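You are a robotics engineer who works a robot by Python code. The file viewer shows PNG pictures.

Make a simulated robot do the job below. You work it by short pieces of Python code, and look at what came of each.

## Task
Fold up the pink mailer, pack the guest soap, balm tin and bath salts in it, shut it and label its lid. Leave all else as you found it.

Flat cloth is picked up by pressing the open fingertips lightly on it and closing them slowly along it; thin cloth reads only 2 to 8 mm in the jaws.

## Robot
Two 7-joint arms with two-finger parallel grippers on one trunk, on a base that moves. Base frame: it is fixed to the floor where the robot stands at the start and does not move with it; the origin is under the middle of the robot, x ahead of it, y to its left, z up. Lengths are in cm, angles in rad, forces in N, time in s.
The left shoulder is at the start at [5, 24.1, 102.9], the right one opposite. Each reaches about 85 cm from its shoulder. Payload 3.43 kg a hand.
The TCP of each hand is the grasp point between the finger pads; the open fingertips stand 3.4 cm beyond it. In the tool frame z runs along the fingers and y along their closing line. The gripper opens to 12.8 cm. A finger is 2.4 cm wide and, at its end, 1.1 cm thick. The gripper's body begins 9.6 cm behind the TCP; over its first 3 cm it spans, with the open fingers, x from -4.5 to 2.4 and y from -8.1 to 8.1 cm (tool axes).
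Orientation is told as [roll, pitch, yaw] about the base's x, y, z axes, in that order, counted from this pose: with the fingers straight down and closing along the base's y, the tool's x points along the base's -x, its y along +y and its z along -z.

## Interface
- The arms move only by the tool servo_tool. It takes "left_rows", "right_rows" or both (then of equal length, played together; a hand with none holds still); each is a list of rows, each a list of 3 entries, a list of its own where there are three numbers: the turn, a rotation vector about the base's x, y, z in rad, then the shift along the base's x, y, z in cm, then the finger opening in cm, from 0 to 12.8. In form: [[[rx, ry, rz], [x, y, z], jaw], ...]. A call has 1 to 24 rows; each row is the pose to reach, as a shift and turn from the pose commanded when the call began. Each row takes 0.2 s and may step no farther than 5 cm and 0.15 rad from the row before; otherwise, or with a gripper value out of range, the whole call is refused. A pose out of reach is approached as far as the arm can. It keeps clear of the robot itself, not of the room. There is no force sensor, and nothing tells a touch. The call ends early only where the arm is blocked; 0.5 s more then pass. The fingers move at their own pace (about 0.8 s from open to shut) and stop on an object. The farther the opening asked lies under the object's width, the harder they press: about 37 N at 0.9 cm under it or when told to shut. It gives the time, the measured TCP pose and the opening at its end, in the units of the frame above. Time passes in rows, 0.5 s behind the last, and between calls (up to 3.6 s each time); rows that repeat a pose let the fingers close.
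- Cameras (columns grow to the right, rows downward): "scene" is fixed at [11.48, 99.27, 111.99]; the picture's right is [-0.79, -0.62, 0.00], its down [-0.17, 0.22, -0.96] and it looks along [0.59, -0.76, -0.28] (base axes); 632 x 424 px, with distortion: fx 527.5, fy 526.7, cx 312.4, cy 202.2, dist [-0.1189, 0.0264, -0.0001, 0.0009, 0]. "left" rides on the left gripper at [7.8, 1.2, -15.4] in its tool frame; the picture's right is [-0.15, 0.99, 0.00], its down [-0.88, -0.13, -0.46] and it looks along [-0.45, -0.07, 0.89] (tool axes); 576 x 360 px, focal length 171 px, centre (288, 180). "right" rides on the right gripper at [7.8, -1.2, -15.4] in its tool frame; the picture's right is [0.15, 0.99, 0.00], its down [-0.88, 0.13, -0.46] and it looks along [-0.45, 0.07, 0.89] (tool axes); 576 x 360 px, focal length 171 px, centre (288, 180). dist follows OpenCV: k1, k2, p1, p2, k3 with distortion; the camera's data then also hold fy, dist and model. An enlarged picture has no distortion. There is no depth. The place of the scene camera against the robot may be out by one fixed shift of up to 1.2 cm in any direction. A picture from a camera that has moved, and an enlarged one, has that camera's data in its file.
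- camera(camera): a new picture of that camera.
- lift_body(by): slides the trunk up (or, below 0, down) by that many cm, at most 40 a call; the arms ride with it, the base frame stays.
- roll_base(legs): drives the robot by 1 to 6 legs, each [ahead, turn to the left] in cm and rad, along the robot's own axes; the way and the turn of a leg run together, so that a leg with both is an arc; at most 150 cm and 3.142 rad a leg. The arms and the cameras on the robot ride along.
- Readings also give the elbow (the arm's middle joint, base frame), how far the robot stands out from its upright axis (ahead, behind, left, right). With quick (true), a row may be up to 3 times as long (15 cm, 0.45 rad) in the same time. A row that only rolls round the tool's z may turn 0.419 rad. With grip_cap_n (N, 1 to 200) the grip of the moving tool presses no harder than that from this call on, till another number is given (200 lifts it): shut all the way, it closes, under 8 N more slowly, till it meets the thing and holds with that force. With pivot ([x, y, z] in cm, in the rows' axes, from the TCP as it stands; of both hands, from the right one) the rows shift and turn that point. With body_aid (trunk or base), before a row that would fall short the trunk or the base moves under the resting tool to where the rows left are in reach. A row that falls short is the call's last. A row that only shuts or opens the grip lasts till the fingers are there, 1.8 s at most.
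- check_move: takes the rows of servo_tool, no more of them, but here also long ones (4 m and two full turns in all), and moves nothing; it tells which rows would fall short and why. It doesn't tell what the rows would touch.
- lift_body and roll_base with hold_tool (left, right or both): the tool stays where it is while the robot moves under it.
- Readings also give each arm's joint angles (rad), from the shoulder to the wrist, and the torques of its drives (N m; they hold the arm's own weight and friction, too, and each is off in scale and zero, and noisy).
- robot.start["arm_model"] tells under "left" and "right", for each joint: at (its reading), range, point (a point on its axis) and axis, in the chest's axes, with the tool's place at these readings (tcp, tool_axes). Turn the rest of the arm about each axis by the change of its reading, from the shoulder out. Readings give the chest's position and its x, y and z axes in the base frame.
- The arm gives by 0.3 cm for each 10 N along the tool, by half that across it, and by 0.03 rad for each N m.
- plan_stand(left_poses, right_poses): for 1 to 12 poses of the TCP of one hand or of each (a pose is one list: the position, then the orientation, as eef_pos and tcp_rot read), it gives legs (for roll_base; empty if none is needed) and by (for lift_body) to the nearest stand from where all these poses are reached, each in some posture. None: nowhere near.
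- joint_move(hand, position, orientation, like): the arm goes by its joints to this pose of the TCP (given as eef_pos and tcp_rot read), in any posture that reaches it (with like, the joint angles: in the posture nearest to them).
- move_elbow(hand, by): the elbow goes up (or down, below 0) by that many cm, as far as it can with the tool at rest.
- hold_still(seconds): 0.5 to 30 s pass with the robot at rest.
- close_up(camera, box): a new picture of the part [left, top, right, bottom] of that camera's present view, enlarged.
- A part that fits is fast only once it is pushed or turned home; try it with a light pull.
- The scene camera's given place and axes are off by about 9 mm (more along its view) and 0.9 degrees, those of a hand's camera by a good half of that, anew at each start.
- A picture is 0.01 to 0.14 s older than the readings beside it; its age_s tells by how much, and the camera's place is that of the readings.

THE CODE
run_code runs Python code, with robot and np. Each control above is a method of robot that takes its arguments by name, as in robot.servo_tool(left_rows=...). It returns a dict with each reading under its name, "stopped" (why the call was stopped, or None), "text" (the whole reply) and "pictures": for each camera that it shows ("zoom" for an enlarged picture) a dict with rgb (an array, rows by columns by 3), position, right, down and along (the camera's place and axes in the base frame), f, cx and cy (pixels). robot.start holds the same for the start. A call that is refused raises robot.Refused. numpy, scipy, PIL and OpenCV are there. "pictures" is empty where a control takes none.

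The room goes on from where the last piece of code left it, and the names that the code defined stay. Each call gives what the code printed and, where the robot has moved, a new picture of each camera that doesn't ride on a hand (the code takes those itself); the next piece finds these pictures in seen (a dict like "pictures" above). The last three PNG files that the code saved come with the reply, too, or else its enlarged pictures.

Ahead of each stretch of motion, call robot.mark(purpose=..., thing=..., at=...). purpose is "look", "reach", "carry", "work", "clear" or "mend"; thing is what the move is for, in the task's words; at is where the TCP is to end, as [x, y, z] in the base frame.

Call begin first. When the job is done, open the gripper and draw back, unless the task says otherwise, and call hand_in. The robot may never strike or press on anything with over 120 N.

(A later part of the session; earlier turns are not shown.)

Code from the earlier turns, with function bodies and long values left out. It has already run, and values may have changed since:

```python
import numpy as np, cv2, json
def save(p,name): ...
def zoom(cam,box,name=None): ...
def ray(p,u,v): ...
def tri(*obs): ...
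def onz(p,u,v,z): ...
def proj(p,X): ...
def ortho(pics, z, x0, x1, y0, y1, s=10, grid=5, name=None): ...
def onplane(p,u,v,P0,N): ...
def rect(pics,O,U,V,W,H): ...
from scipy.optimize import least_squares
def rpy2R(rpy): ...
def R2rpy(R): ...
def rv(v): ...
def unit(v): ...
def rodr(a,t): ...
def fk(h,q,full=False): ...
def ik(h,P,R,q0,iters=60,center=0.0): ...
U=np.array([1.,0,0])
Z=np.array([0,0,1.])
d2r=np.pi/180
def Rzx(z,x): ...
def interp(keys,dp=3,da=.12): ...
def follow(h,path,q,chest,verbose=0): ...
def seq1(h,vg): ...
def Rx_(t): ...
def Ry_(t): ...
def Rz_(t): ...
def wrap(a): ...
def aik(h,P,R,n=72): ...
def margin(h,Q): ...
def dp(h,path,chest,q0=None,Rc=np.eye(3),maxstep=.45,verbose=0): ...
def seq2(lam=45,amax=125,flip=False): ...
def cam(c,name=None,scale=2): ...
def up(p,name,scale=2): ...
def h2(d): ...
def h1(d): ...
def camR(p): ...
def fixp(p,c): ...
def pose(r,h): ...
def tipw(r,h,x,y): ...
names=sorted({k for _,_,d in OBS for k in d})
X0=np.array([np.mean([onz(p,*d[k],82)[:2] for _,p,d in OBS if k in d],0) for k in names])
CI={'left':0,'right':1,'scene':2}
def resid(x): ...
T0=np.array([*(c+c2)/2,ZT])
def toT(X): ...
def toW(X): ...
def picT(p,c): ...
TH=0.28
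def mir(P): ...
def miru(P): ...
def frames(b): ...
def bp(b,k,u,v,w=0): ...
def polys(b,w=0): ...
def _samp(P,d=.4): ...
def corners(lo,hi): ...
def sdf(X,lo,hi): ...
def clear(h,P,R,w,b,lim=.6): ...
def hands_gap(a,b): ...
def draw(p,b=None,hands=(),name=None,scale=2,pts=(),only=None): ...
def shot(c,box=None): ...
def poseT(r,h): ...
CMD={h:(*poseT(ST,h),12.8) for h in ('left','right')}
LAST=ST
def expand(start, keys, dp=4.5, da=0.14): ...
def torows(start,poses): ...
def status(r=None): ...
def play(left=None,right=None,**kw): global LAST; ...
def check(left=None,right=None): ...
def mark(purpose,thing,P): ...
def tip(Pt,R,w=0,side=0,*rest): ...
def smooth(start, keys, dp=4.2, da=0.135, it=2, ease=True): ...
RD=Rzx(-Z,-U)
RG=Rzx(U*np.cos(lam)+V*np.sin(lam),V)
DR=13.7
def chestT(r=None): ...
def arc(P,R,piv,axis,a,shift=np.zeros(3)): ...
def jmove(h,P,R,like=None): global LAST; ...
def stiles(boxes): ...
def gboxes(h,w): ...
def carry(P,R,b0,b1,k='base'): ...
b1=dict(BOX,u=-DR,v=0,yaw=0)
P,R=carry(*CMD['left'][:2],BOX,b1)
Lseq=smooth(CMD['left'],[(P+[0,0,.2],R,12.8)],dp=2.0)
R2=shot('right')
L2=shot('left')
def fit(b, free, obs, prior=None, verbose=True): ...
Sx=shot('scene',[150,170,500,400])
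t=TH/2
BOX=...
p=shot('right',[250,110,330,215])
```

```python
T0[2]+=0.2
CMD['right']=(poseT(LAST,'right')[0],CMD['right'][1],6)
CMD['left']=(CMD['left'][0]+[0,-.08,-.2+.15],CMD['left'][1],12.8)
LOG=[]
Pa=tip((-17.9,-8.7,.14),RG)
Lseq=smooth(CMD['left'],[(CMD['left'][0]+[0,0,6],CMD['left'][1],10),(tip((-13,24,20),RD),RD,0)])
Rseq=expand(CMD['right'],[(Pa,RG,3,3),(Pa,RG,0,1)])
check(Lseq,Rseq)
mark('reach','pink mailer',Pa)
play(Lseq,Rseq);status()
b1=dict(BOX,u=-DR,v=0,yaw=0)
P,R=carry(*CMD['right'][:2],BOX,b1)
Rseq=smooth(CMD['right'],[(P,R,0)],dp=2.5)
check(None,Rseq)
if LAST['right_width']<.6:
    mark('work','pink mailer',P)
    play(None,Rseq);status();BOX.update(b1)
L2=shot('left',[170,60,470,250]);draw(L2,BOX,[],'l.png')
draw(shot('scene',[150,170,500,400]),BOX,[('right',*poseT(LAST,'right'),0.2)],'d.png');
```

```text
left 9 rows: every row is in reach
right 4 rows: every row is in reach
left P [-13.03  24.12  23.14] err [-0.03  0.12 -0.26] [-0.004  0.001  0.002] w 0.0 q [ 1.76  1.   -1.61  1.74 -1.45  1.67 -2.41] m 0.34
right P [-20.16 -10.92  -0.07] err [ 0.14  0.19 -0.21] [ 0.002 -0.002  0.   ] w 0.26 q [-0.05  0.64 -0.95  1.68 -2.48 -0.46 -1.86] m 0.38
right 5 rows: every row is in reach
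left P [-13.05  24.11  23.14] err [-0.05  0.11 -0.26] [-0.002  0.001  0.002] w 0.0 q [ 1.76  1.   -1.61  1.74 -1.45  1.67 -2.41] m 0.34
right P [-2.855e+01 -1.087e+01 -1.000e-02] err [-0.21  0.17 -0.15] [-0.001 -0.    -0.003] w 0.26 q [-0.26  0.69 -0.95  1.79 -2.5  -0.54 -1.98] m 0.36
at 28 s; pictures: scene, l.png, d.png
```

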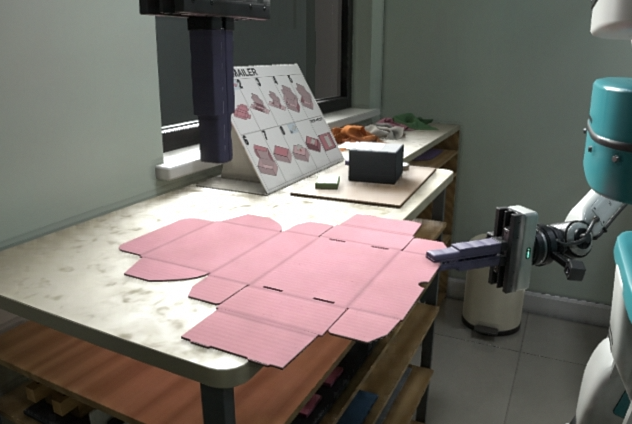

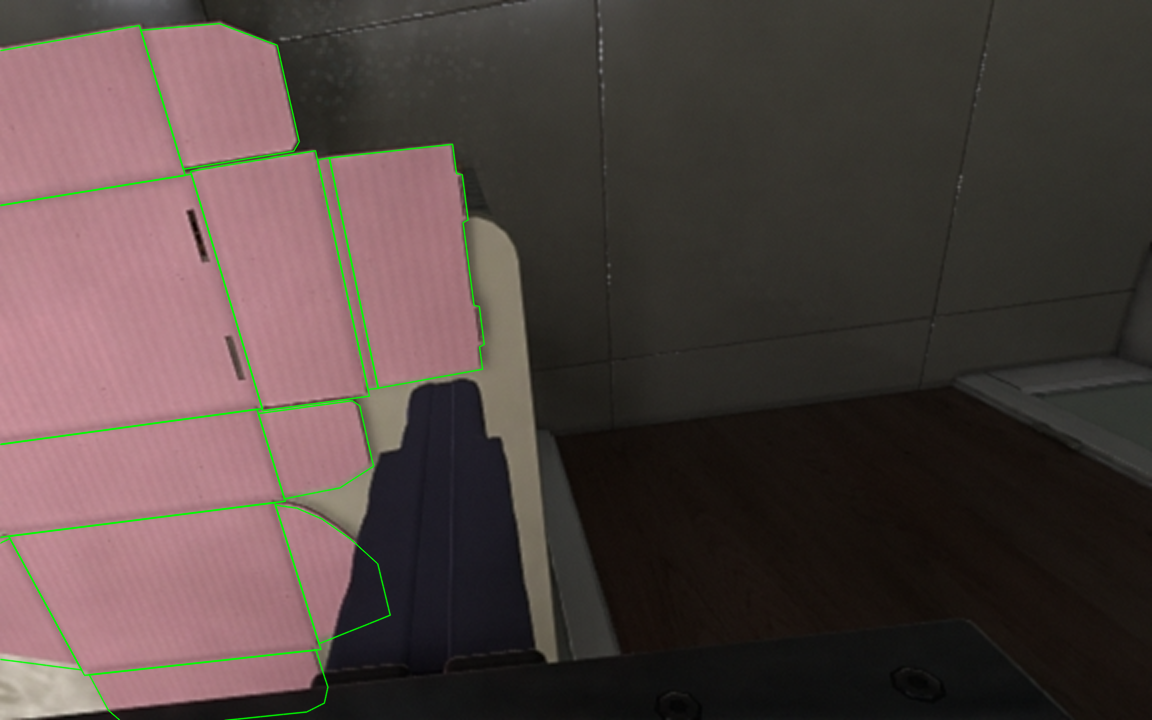

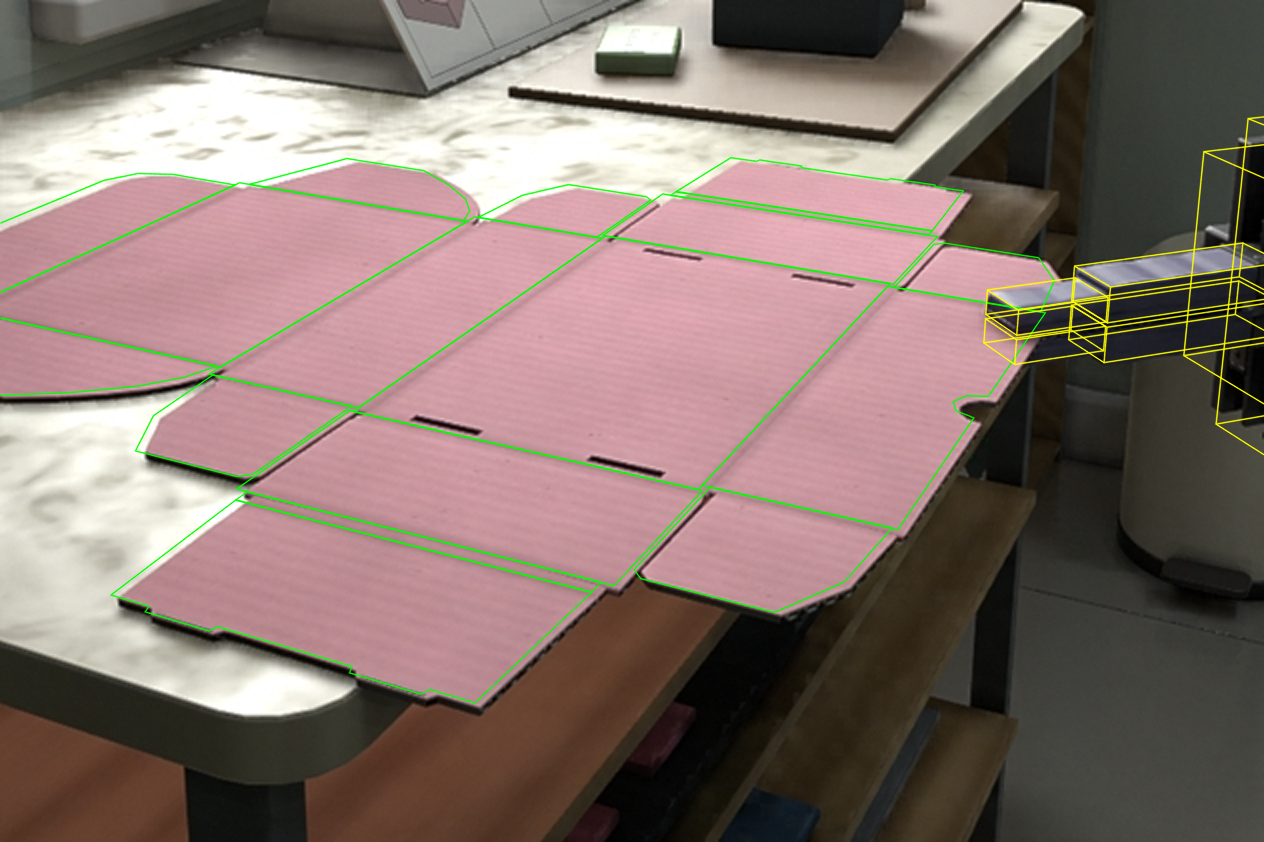

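```python
T0[2]=82.0
CMD['right']=(CMD['right'][0]+[0,.12,-.15+.1],CMD['right'][1],0)
CMD['left']=(CMD['left'][0]+[0,.08,-.15+.1],CMD['left'][1],0)
def resid2(x): return np.r_[resid(x),(x[18]-82.28)/.02]
s=least_squares(resid2,np.r_[np.zeros(18),82.2,np.zeros(24),X0.ravel()],loss='soft_l1',f_scale=2)
CAL={k:s.x[:18].reshape(3,6)[i] for k,i in CI.items()};print({k:v.round(3) for k,v in CAL.items()},s.x[18],np.sqrt(np.mean(s.fun**2)))
PT={k:s.x[43:].reshape(-1,2)[i] for i,k in enumerate(names)};print({k:toT([*v,82.06]).round(2)[:2] for k,v in PT.items()})
Sx=shot('scene',[150,170,500,400])
BOX=fit(BOX,['u','v','yaw'],[(Sx,2,[('base',-3.65,10.15,t,626,465),('base',3.65,10.15,t,447,424),('base',-3.65,-10.15,t,823,280),('base',3.65,-10.15,t,673,255),('iL',-6.35,25.05,t,481,704),('iR',-6.35,-25.05,t,971,194)])])
PG=tip(bp(BOX,'base',-4.6,-8.6),RG)
print(clear('right',PG,RG,2,BOX,2))
P0=CMD['right'][0]
Rseq=expand(CMD['right'],[(P0,RG,2.4,1),(PG,RG,2.4,5),(PG,RG,0,1)])
check(None,Rseq)
mark('reach','pink mailer',PG)
play(None,Rseq);status()
draw(shot('scene',[150,170,500,400]),BOX,[('right',*poseT(LAST,'right'),0.2)],'d.png')
draw(shot('left',[70,60,370,250]),BOX,[],'l.png');
```

```text
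{'left': array([ 0.142, -0.196,  0.04 ,  0.006, -0.003, -0.001]), 'right': array([ 0.172,  0.546, -0.378, -0.001,  0.005, -0.003]), 'scene': array([-1.259,  0.445, -0.353,  0.002,  0.015,  0.005])} 82.27406598345405 0.5311788517718368
{'cBL': array([ 6.94, 10.48]), 'cBR': array([  6.94, -10.64]), 'cFL': array([-7.23, 10.49]), 'cFR': array([ -7.21, -10.59]), 'eBL1': array([11.81, 16.87]), 'eFL1': array([-12.1 ,  16.86]), 'eFL2': array([-13.4,  14.5]), 'eFR1': array([-12.14, -16.96]), 'iwBL': array([ 6.08, 25.06]), 'iwBR': array([  6.21, -24.97]), 'iwFL': array([-6.44, 24.89]), 'iwFR': array([ -6.45, -24.98]), 'lidL': array([13.86,  9.67]), 'lidR': array([13.79, -9.88]), 'notch': array([-12.87,   0.05]), 'sBL': array([ 3.48, 10.13]), 'sBR': array([  3.49, -10.19]), 'sFL': array([-3.76, 10.09]), 'sFR': array([ -3.78, -10.14])}
{'u': -14.08, 'v': -0.24, 'yaw': -0.25} rms cm 0.049 max 0.09
{'f+:base': 0.86, 'f-:base': 0.86, 'F+:base': 1.33, 'F-:base': 1.33, 'f+:F': 0.86, 'f-:F': 0.86, 'F+:F': 0.91, 'F-:F': 0.91, 'f+:eFR': 0.86, 'f-:eFR': 0.86, 'F+:eFR': 0.86, 'F-:eFR': 0.86, 'body:eFR': 1.65, 'rail:eFR': 1.65, 'f+:oR': 0.86, 'f-:oR': 0.86, 'F+:oR': 0.86, 'F-:oR': 0.86, 'f+:table': 1.78, 'f-:table': 1.37}
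right 7 rows: every row is in reach
left P [-13.05  24.12  23.23] err [-0.05  0.04 -0.12] [-0.002 -0.001  0.002] w 0.0 q [ 1.76  1.   -1.61  1.74 -1.45  1.67 -2.41] m 0.34
right P [-21.03 -11.21   0.13] err [ 0.09  0.01 -0.01] [ 0.002 -0.004 -0.001] w 0.27 q [-0.08  0.66 -0.95  1.7  -2.47 -0.47 -1.88] m 0.40
at 31 s; pictures: scene, d.png, l.png
```

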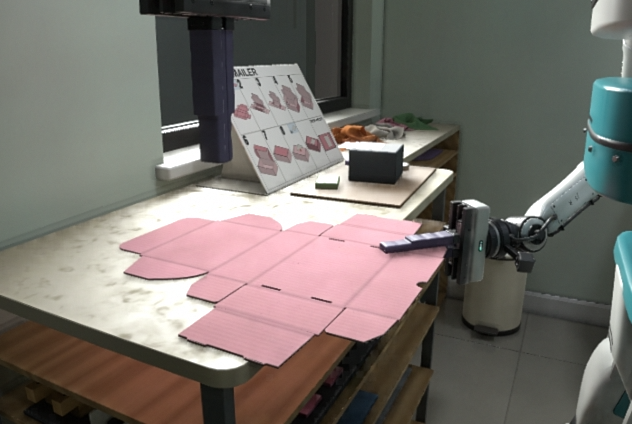

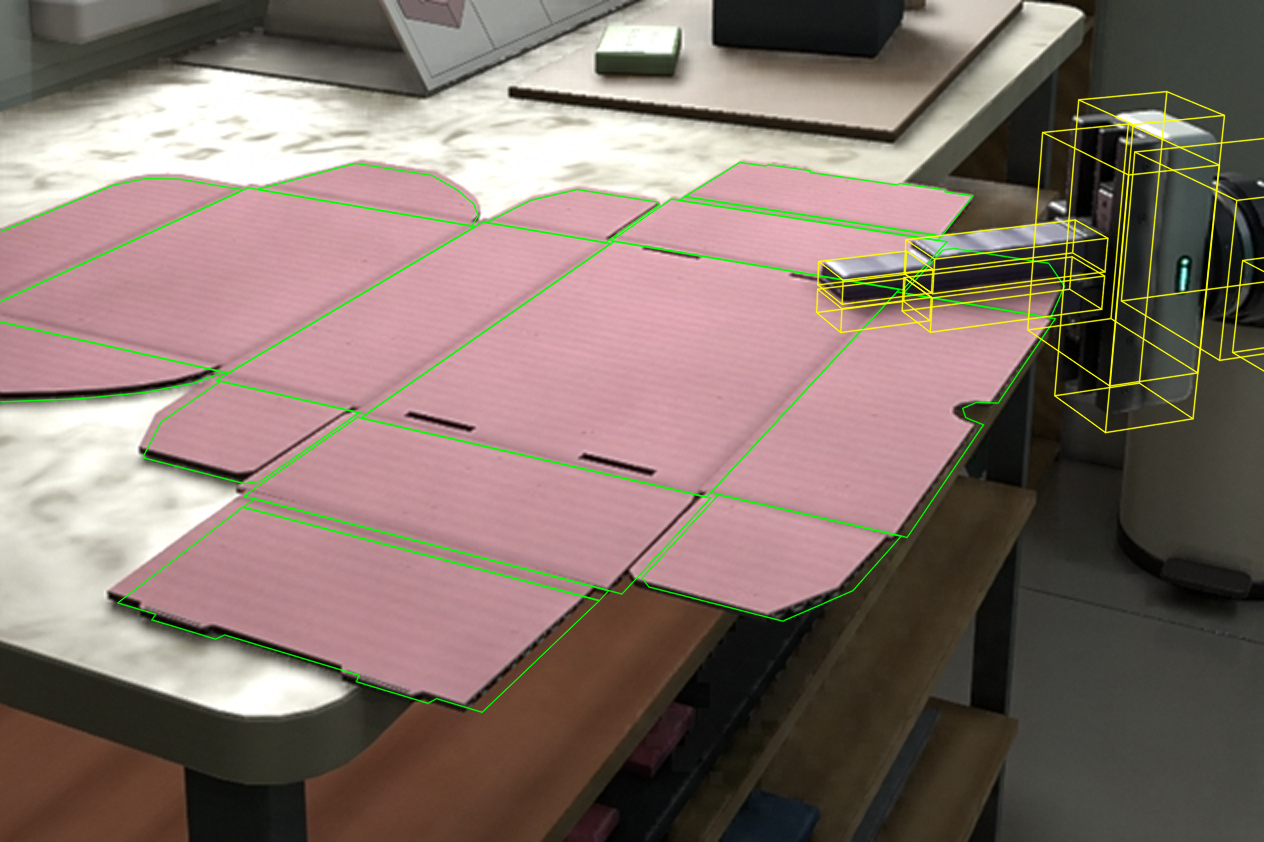

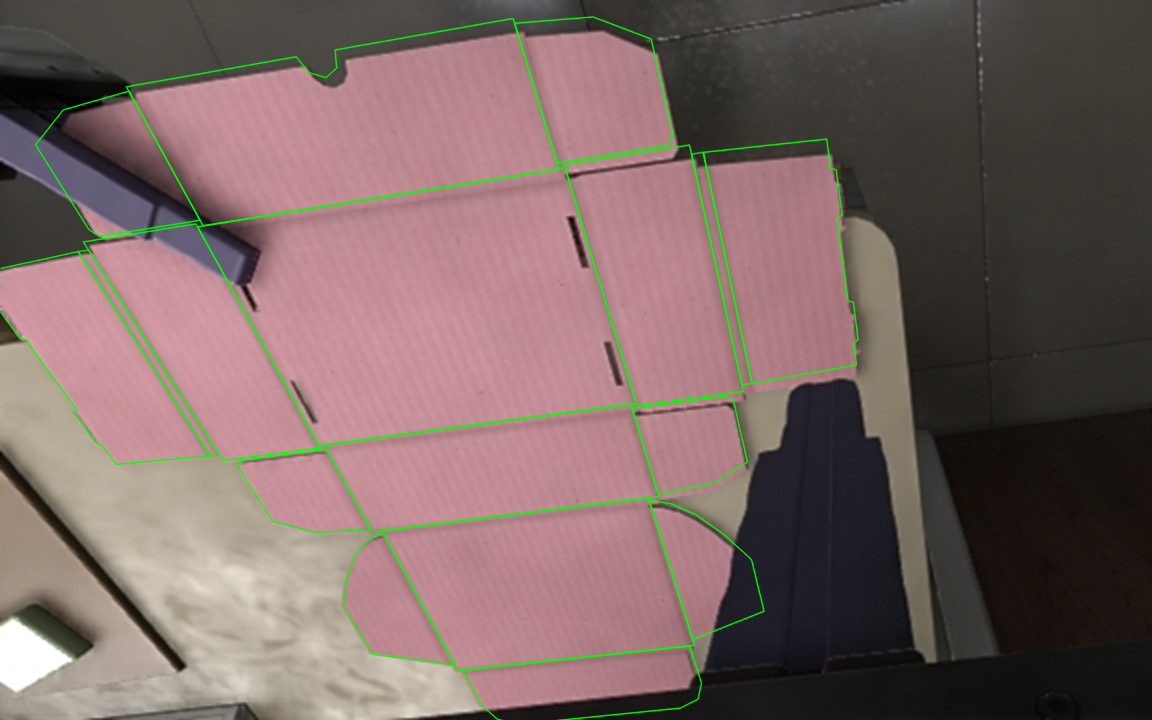

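```python
Sx=shot('scene',[150,170,500,400]);Lx=shot('left',[70,60,370,250])
BOX=fit(BOX,['u','v','yaw'],[(Sx,2,[('base',-3.65,10.15,t,618,464),('base',3.65,10.15,t,440,421),('base',3.65,-10.15,t,671,253),('iL',-6.35,25.05,t,469,699),('iR',-6.35,-25.05,t,971,194)]),
(Lx,2,[('base',-3.65,10.15,t,578,241),('base',3.65,10.15,t,613,363),('base',3.65,-10.15,t,304,402),('iL',-6.35,25.05,t,833,155),('F',-12.78,0,t,332,87)])])
B0=dict(BOX);G0=CMD['right'][:2]
pivB=bp(B0,'base',6.95,0);axB=frames(B0)['base'][0][:,1]
def flipB(a): 
    s=min(a/60,1)
    return (*arc(*G0,pivB,axB,a,-U*5.5*min(a/110,1)+Z*.15*s),0)
def flipbox(a,lidang=None):
    Ra=rv(axB*a*d2r);c=pivB+Ra@(bp(B0,'base',0,0)-pivB)-U*5.5*min(a/110,1)+Z*.15*min(a/60,1)
    return dict(B0,u=c[0],v=c[1],z=c[2]-TH/2,pitch=a,B=a if lidang is None else lidang)
As=[3,9,16,23,30,37,44,51,58,65,72,79,86,93,99,104,107]
Rseq=[flipB(a) for a in As]
check(None,Rseq);print([clear('left',*CMD['left'],flipbox(a),5) for a in As[6::3]],min(hands_gap(CMD['left'],s) for s in Rseq))
mark('work','pink mailer',Rseq[-1][0])
play(None,Rseq);status();BOX=flipbox(107)
draw(shot('scene',[130,90,480,330]),BOX,[('right',*poseT(LAST,'right'),0.2)],'d.png')
draw(shot('left',[70,60,370,250]),BOX,[],'l.png');
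```

```text
{'u': -13.74, 'v': -0.18, 'yaw': -0.97} rms cm 0.113 max 0.29
right 17 rows: every row is in reach
[{}, {}, {}, {}] 31.7
left P [-13.04  24.13  23.24] err [-0.04  0.05 -0.11] [-0.002 -0.001  0.002] w 0.0 q [ 1.78  1.   -1.64  1.74 -1.44  1.66 -2.41] m 0.35
right P [ -8.27 -11.54  13.9 ] err [-0.07 -0.01  0.09] [-0.002 -0.009  0.006] w 0.26 q [ 0.77  0.24 -0.4   1.31 -1.8   1.76 -0.83] m 0.24
at 34 s; pictures: scene, d.png, l.png
```

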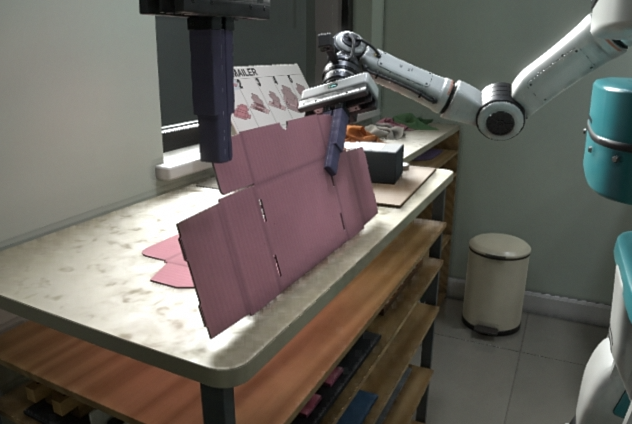

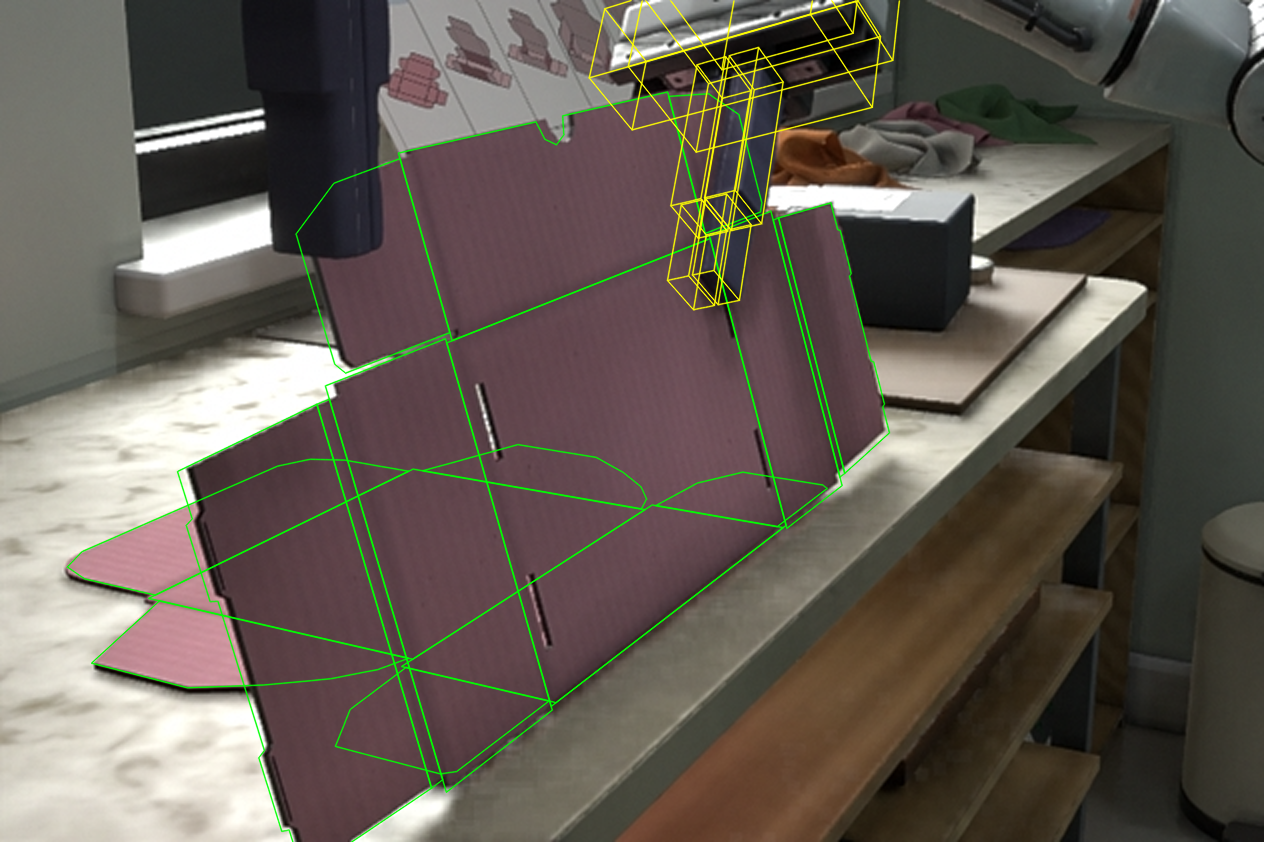

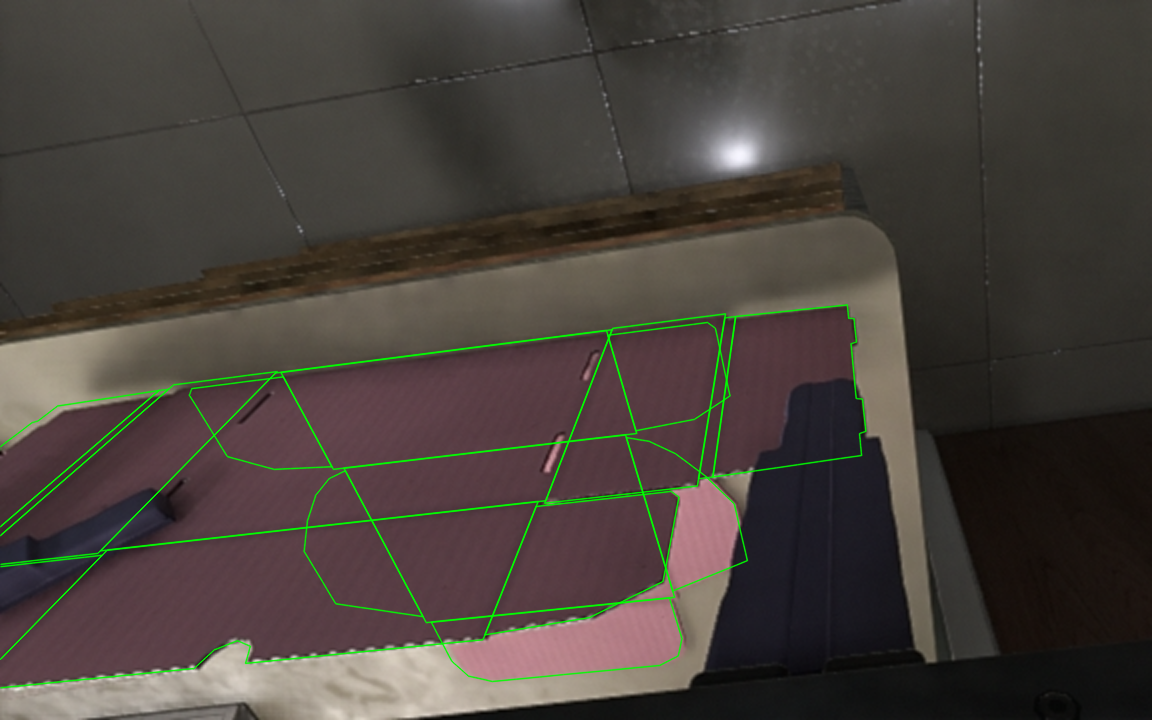

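```python
Rseq=[flipB(a) for a in (104,98,91,84,77,70,63,57,53)]
mark('work','pink mailer',Rseq[-1][0])
play(None,Rseq);status();BOX=flipbox(53,90)
Sx=shot('scene',[90,60,480,330]);draw(Sx,BOX,[],'d.png')
Lx=shot('left',[70,60,370,250]);draw(Lx,BOX,[],'l.png');
```

```text
left P [-13.05  24.12  23.23] err [-0.05  0.04 -0.12] [-0.002  0.001  0.002] w 0.0 q [ 1.78  1.   -1.64  1.74 -1.44  1.66 -2.41] m 0.35
right P [-18.12 -11.41  11.49] err [ 0.02 -0.1  -0.07] [-0.002  0.002  0.002] w 0.26 q [ 0.04  0.49 -0.39  2.26 -2.3   1.1  -1.14] m 0.26
at 37 s; pictures: scene, d.png, l.png
```

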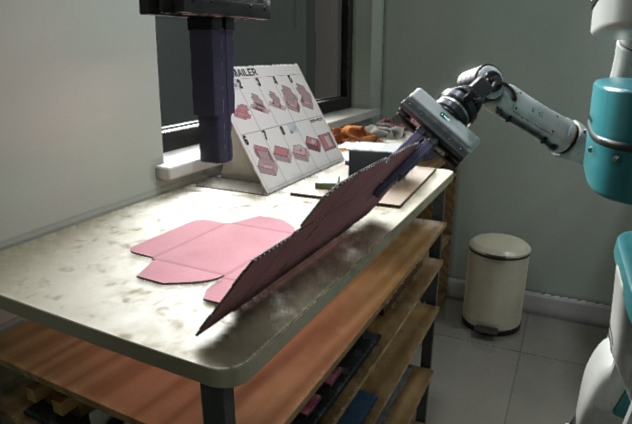

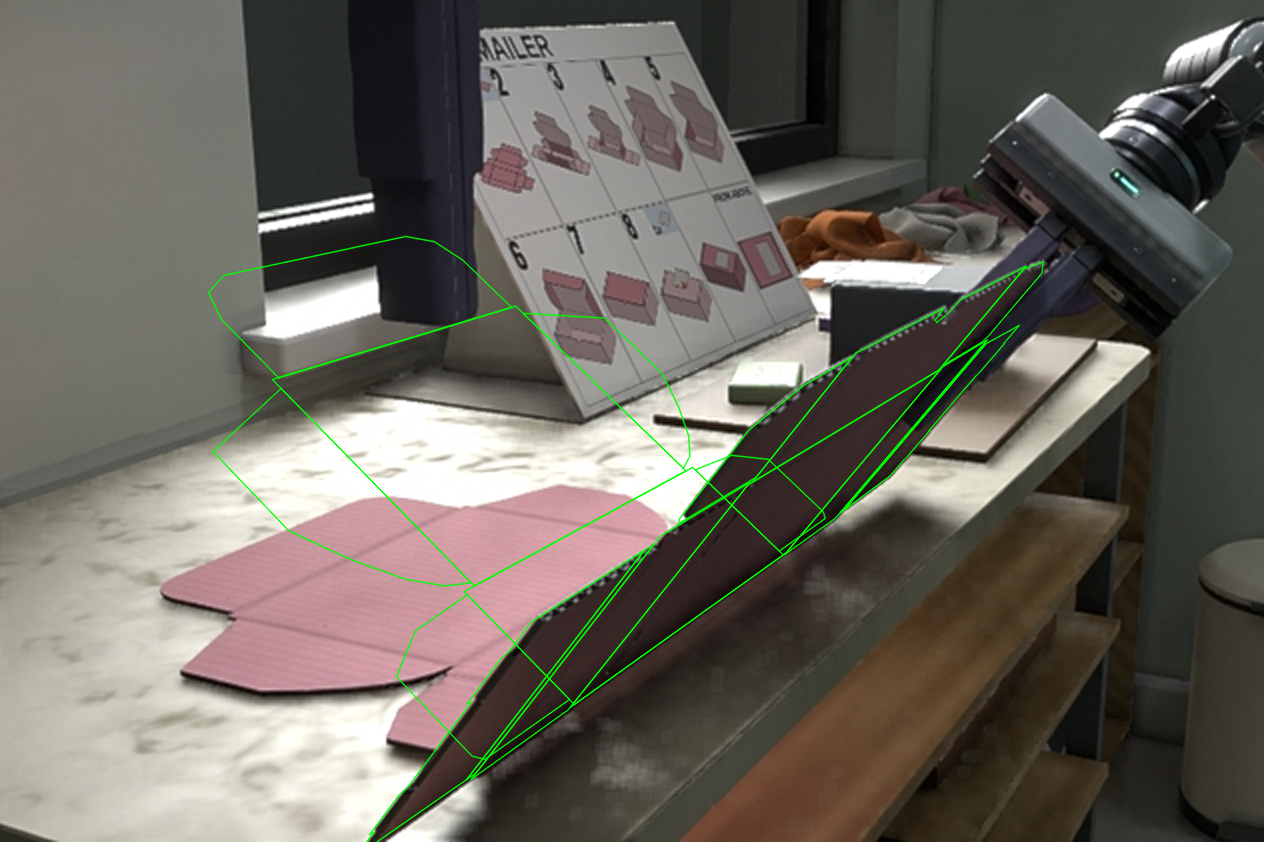

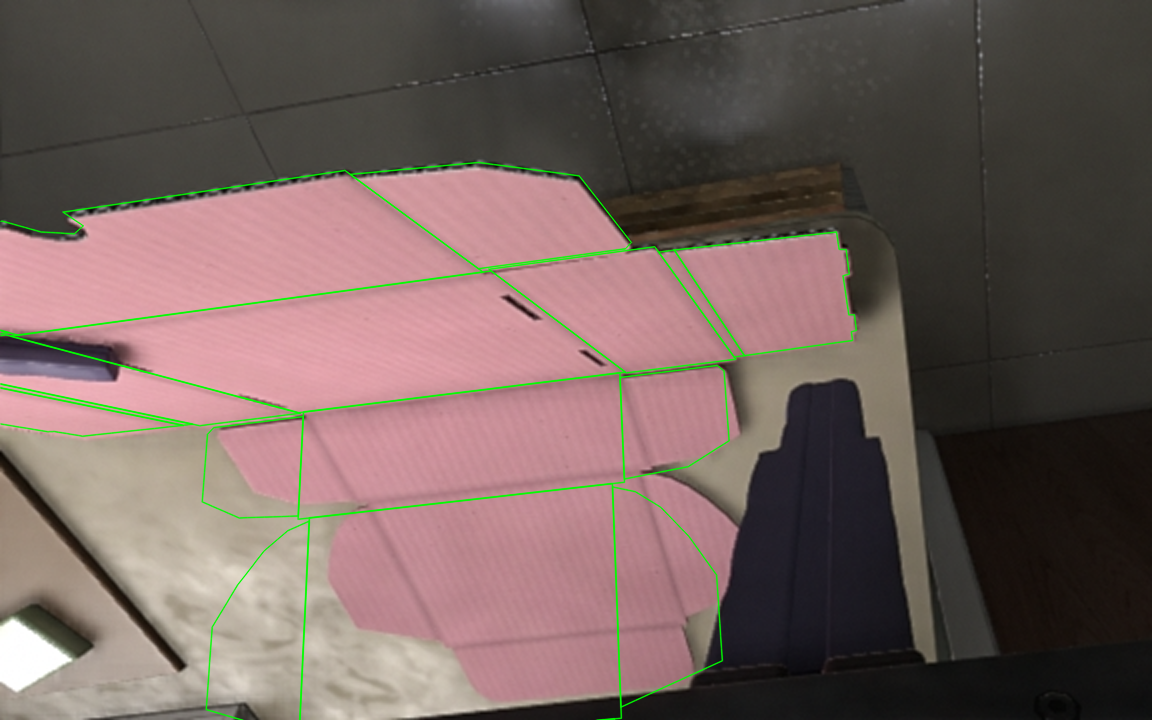

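```python
Sx=shot('scene',[120,210,260,310]);draw(Sx,flipbox(53),[],'d0.png')
Rseq=[flipB(a) for a in (47,40,33,26,19,12,6,2,0)]
mark('work','pink mailer',Rseq[-1][0])
play(None,Rseq);status();BOX=flipbox(0,0)
Sx=shot('scene',[90,130,480,390]);draw(Sx,BOX,[],'d.png')
Lx=shot('left',[70,60,370,250]);draw(Lx,BOX,[],'l.png');
```

```text
left P [-13.06  24.12  23.22] err [-0.06  0.04 -0.13] [-0.002  0.001  0.002] w 0.0 q [ 1.78  1.   -1.64  1.74 -1.44  1.66 -2.41] m 0.35
right P [-21.1  -11.2    0.16] err [0.02 0.02 0.02] [-0.003  0.005  0.001] w 0.26 q [-0.08  0.65 -0.94  1.71 -2.49 -0.46 -1.86] m 0.37
at 39 s; pictures: scene, d0.png, d.png, l.png
```

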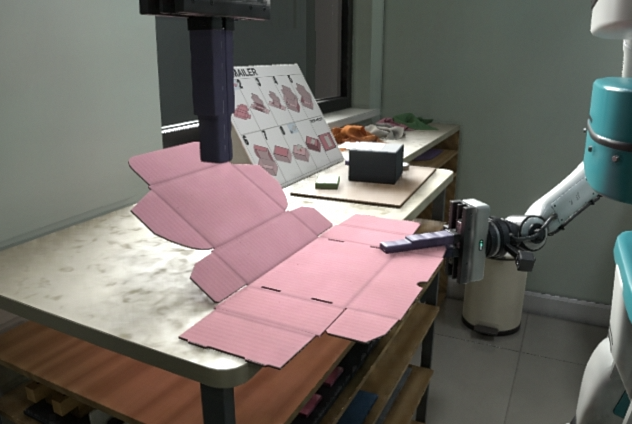

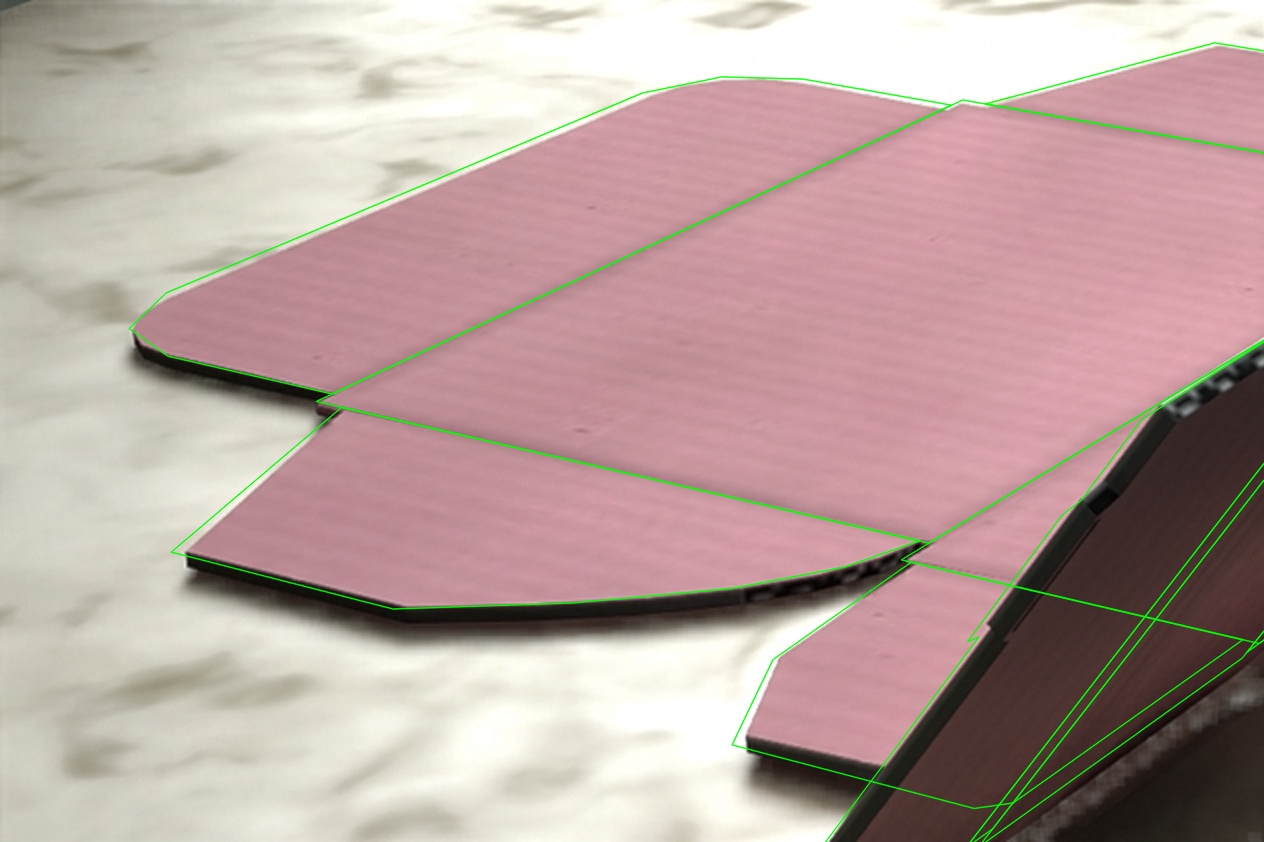

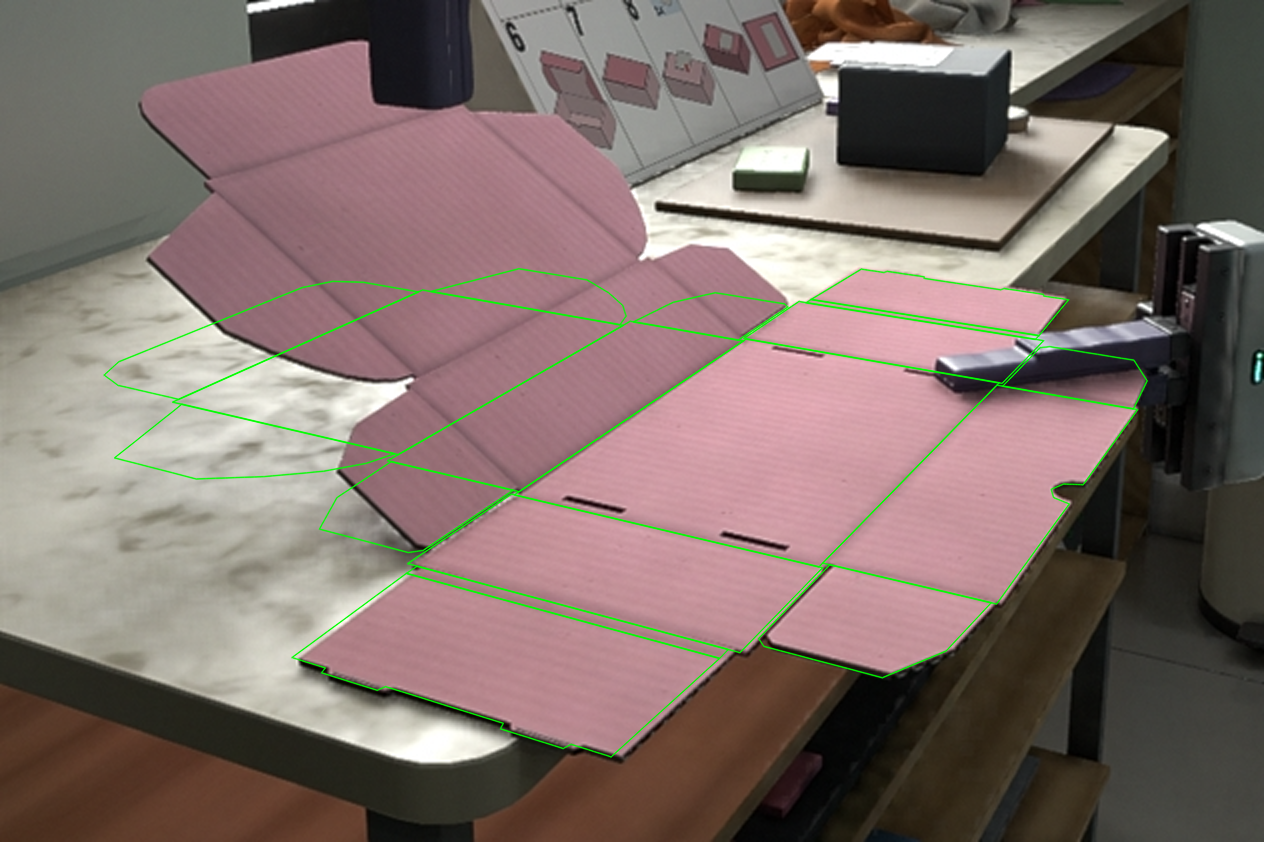

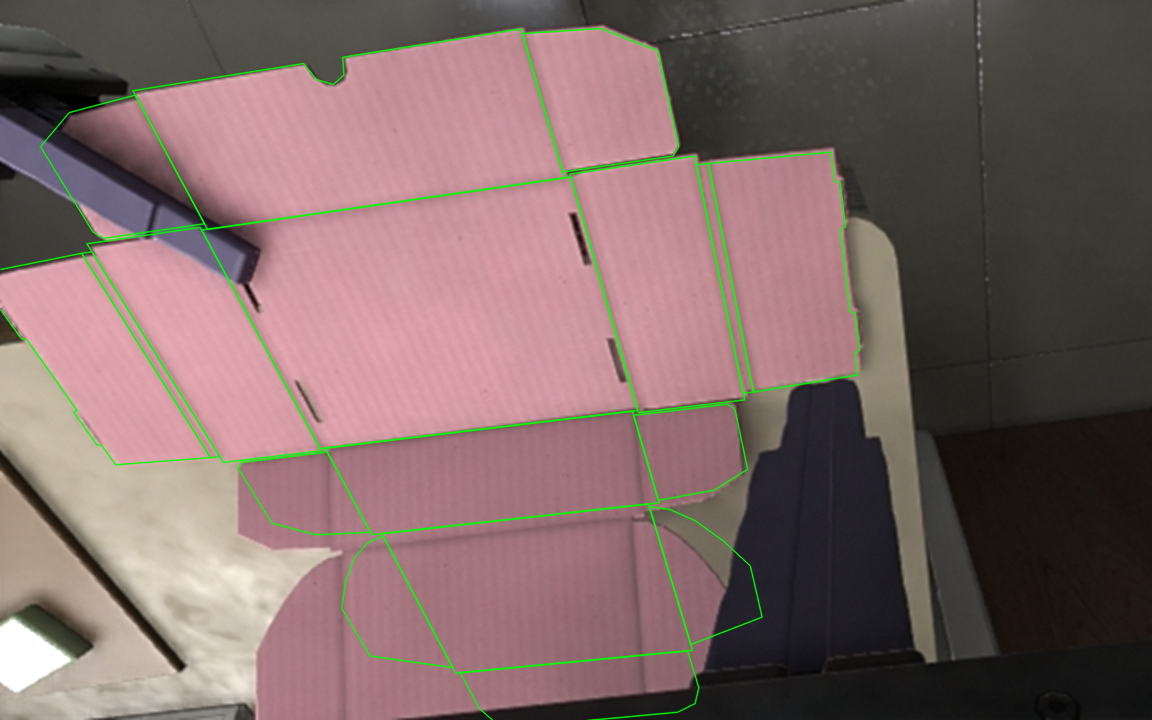

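```python
BOX=fit(dict(BOX,B=35),['B','lid','tuck'],[(Sx,2,[('eBL',12.05,17,t,339,469),('B',13.85,10.45,t,406,383),('lid',27.3,9.7,t,205,182),('fL',24.7,15.7,t,149,257),('fL',19.9,15.7,t,221,326),('fR',24.7,-15.7,t,556,114),('eBR',12.05,-17,t,727,247),('tuck',31.3,9.3,t,152,122)])])
draw(Sx,BOX,[],'d.png');
```

```text
{'B': 32.63, 'lid': 0.62, 'tuck': 2.31} rms cm 0.117 max 0.32
at 39 s; pictures: d.png
```

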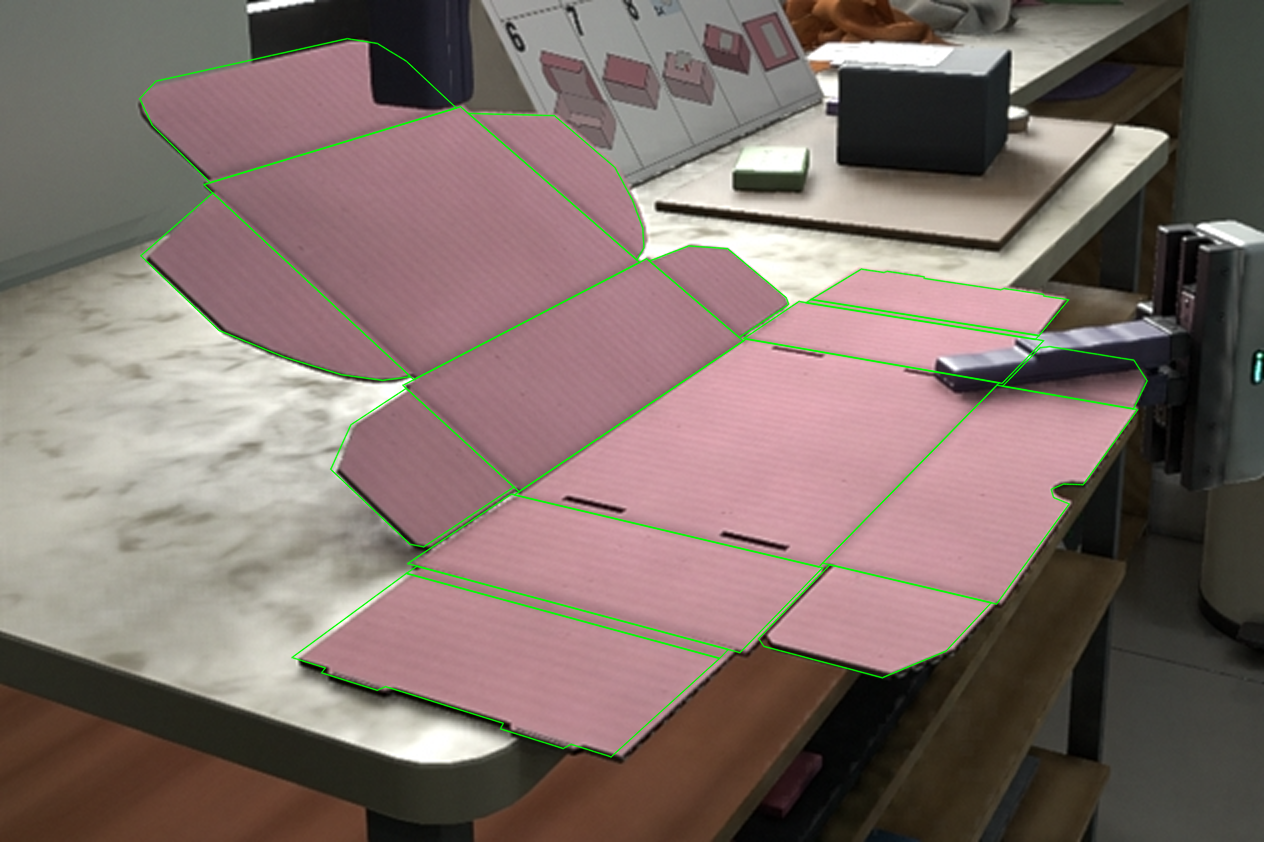

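```python
P2=tip(bp(BOX,'base',-10.2,-7),RG);P0=CMD['right'][0]
Rseq=expand(CMD['right'],[(P0,RG,2.4,1),(P2,RG,2.4,3),(P2,RG,0,1)])
mark('reach','pink mailer front wall',P2)
play(None,Rseq);status()
B0=dict(BOX);G0=CMD['right'][:2]
pivF=bp(B0,'base',-6.95,0);axF=frames(B0)['base'][0][:,1]
def shF(a): return U*5.3*np.clip((a-25)/60,0,1)
def foldF(a,sh=None,w=0): return (*arc(*G0,pivF,axF,a,(shF(a) if sh is None else sh)+Z*.05),w)
As=[3,9,16,23,30,37,44,51,58,65,72,79,86,93,100,107,114,121,126,129]
Rseq=[foldF(a) for a in As]
check(None,Rseq)
for a,s in list(zip(As,Rseq))[1::3]: print(a,{k:v for k,v in clear('right',s[0],s[1],.28,dict(B0,F=a,u=B0['u']+shF(a)[0]),1.5).items() if k.split(':')[1] not in('F','eFR')})
Lx=shot('left',[70,60,370,250]);draw(Lx,BOX,[],'l.png');
```

```text
left P [-13.05  24.12  23.23] err [-0.05  0.04 -0.12] [-0.002 -0.001  0.002] w 0.0 q [ 1.78  1.   -1.64  1.74 -1.44  1.66 -2.41] m 0.35
right P [-26.55  -9.48   0.22] err [-0.08 -0.08  0.08] [ 0.     0.001 -0.006] w 0.26 q [-0.23  0.62 -0.92  1.77 -2.5  -0.48 -1.99] m 0.36
right 20 rows: every row is in reach
9 {}
30 {}
51 {}
72 {}
93 {}
114 {}
129 {'f+:base': 1.0, 'f+:table': 1.26}
at 42 s; pictures: scene, l.png
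```

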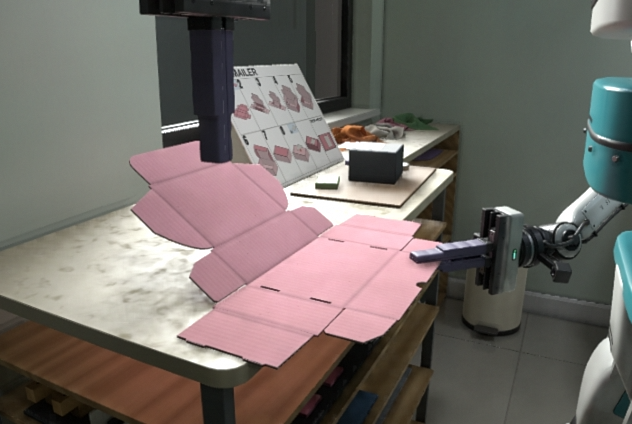

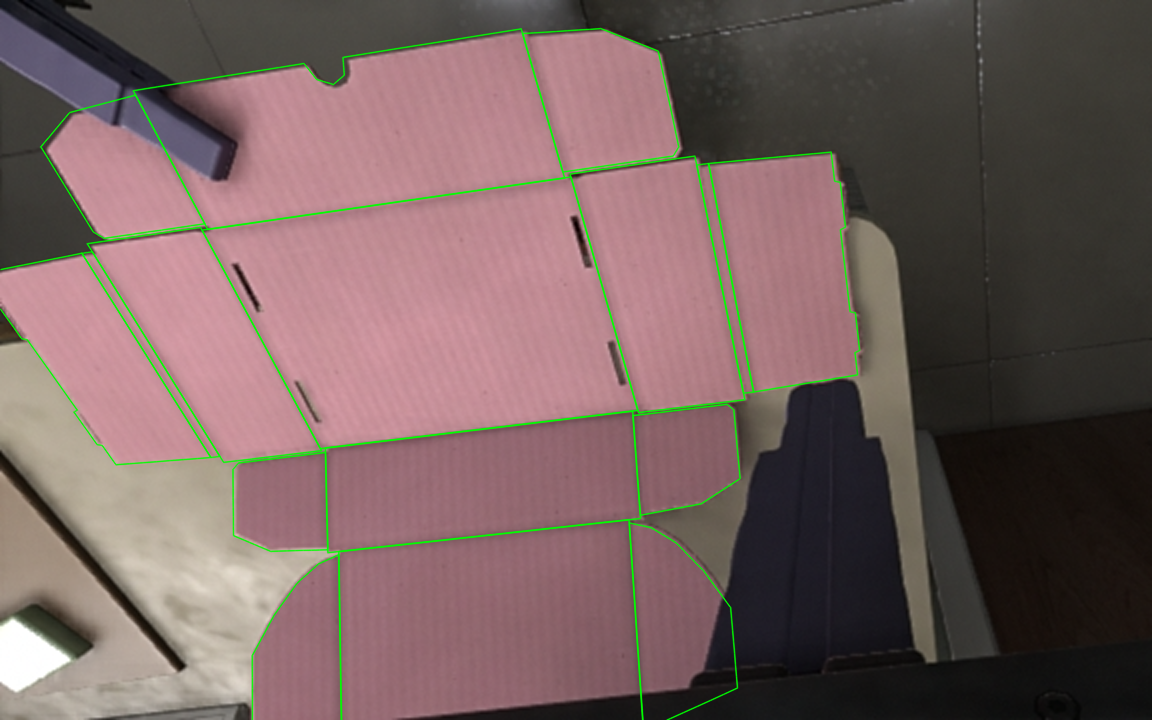

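```python
mark('work','pink mailer front wall',Rseq[-1][0])
play(None,Rseq);status()
BOX=dict(B0,F=129,u=B0['u']+5.3)
draw(shot('scene',[90,100,480,360]),BOX,[],'d0.png')
Rseq=[foldF(a,shF(129),w) for a,w in ((126,0),(119,0),(112,0),(105,0),(98,.5),(93,2),(90,4),(90,6.5))]
play(None,Rseq);status();BOX['F']=90
Sx=shot('scene',[90,100,480,360]);draw(Sx,BOX,[],'d.png')
Lx=shot('left',[70,60,370,250]);draw(Lx,BOX,[],'l.png');
```

```text
left P [-13.07  24.13  23.23] err [-0.07  0.05 -0.12] [-0.002 -0.001  0.002] w 0.0 q [ 1.78  1.   -1.64  1.74 -1.44  1.66 -2.41] m 0.35
right P [-11.95  -9.59   4.56] err [ 0.07 -0.02  0.01] [-0.007 -0.002  0.006] w 0.26 q [ 0.74  0.1  -0.36  0.91 -1.85  1.83 -0.88] m 0.17
left P [-13.04  24.12  23.23] err [-0.04  0.04 -0.12] [-0.002  0.001  0.002] w 0.0 q [ 1.78  1.   -1.64  1.74 -1.44  1.66 -2.41] m 0.35
right P [-15.64  -9.45   5.89] err [-0.09  0.05  0.09] [ 0.001  0.001 -0.003] w 6.46 q [ 0.33  0.27 -0.38  1.76 -2.05  1.53 -0.96] m 0.48
at 48 s; pictures: scene, d0.png, d.png, l.png
```

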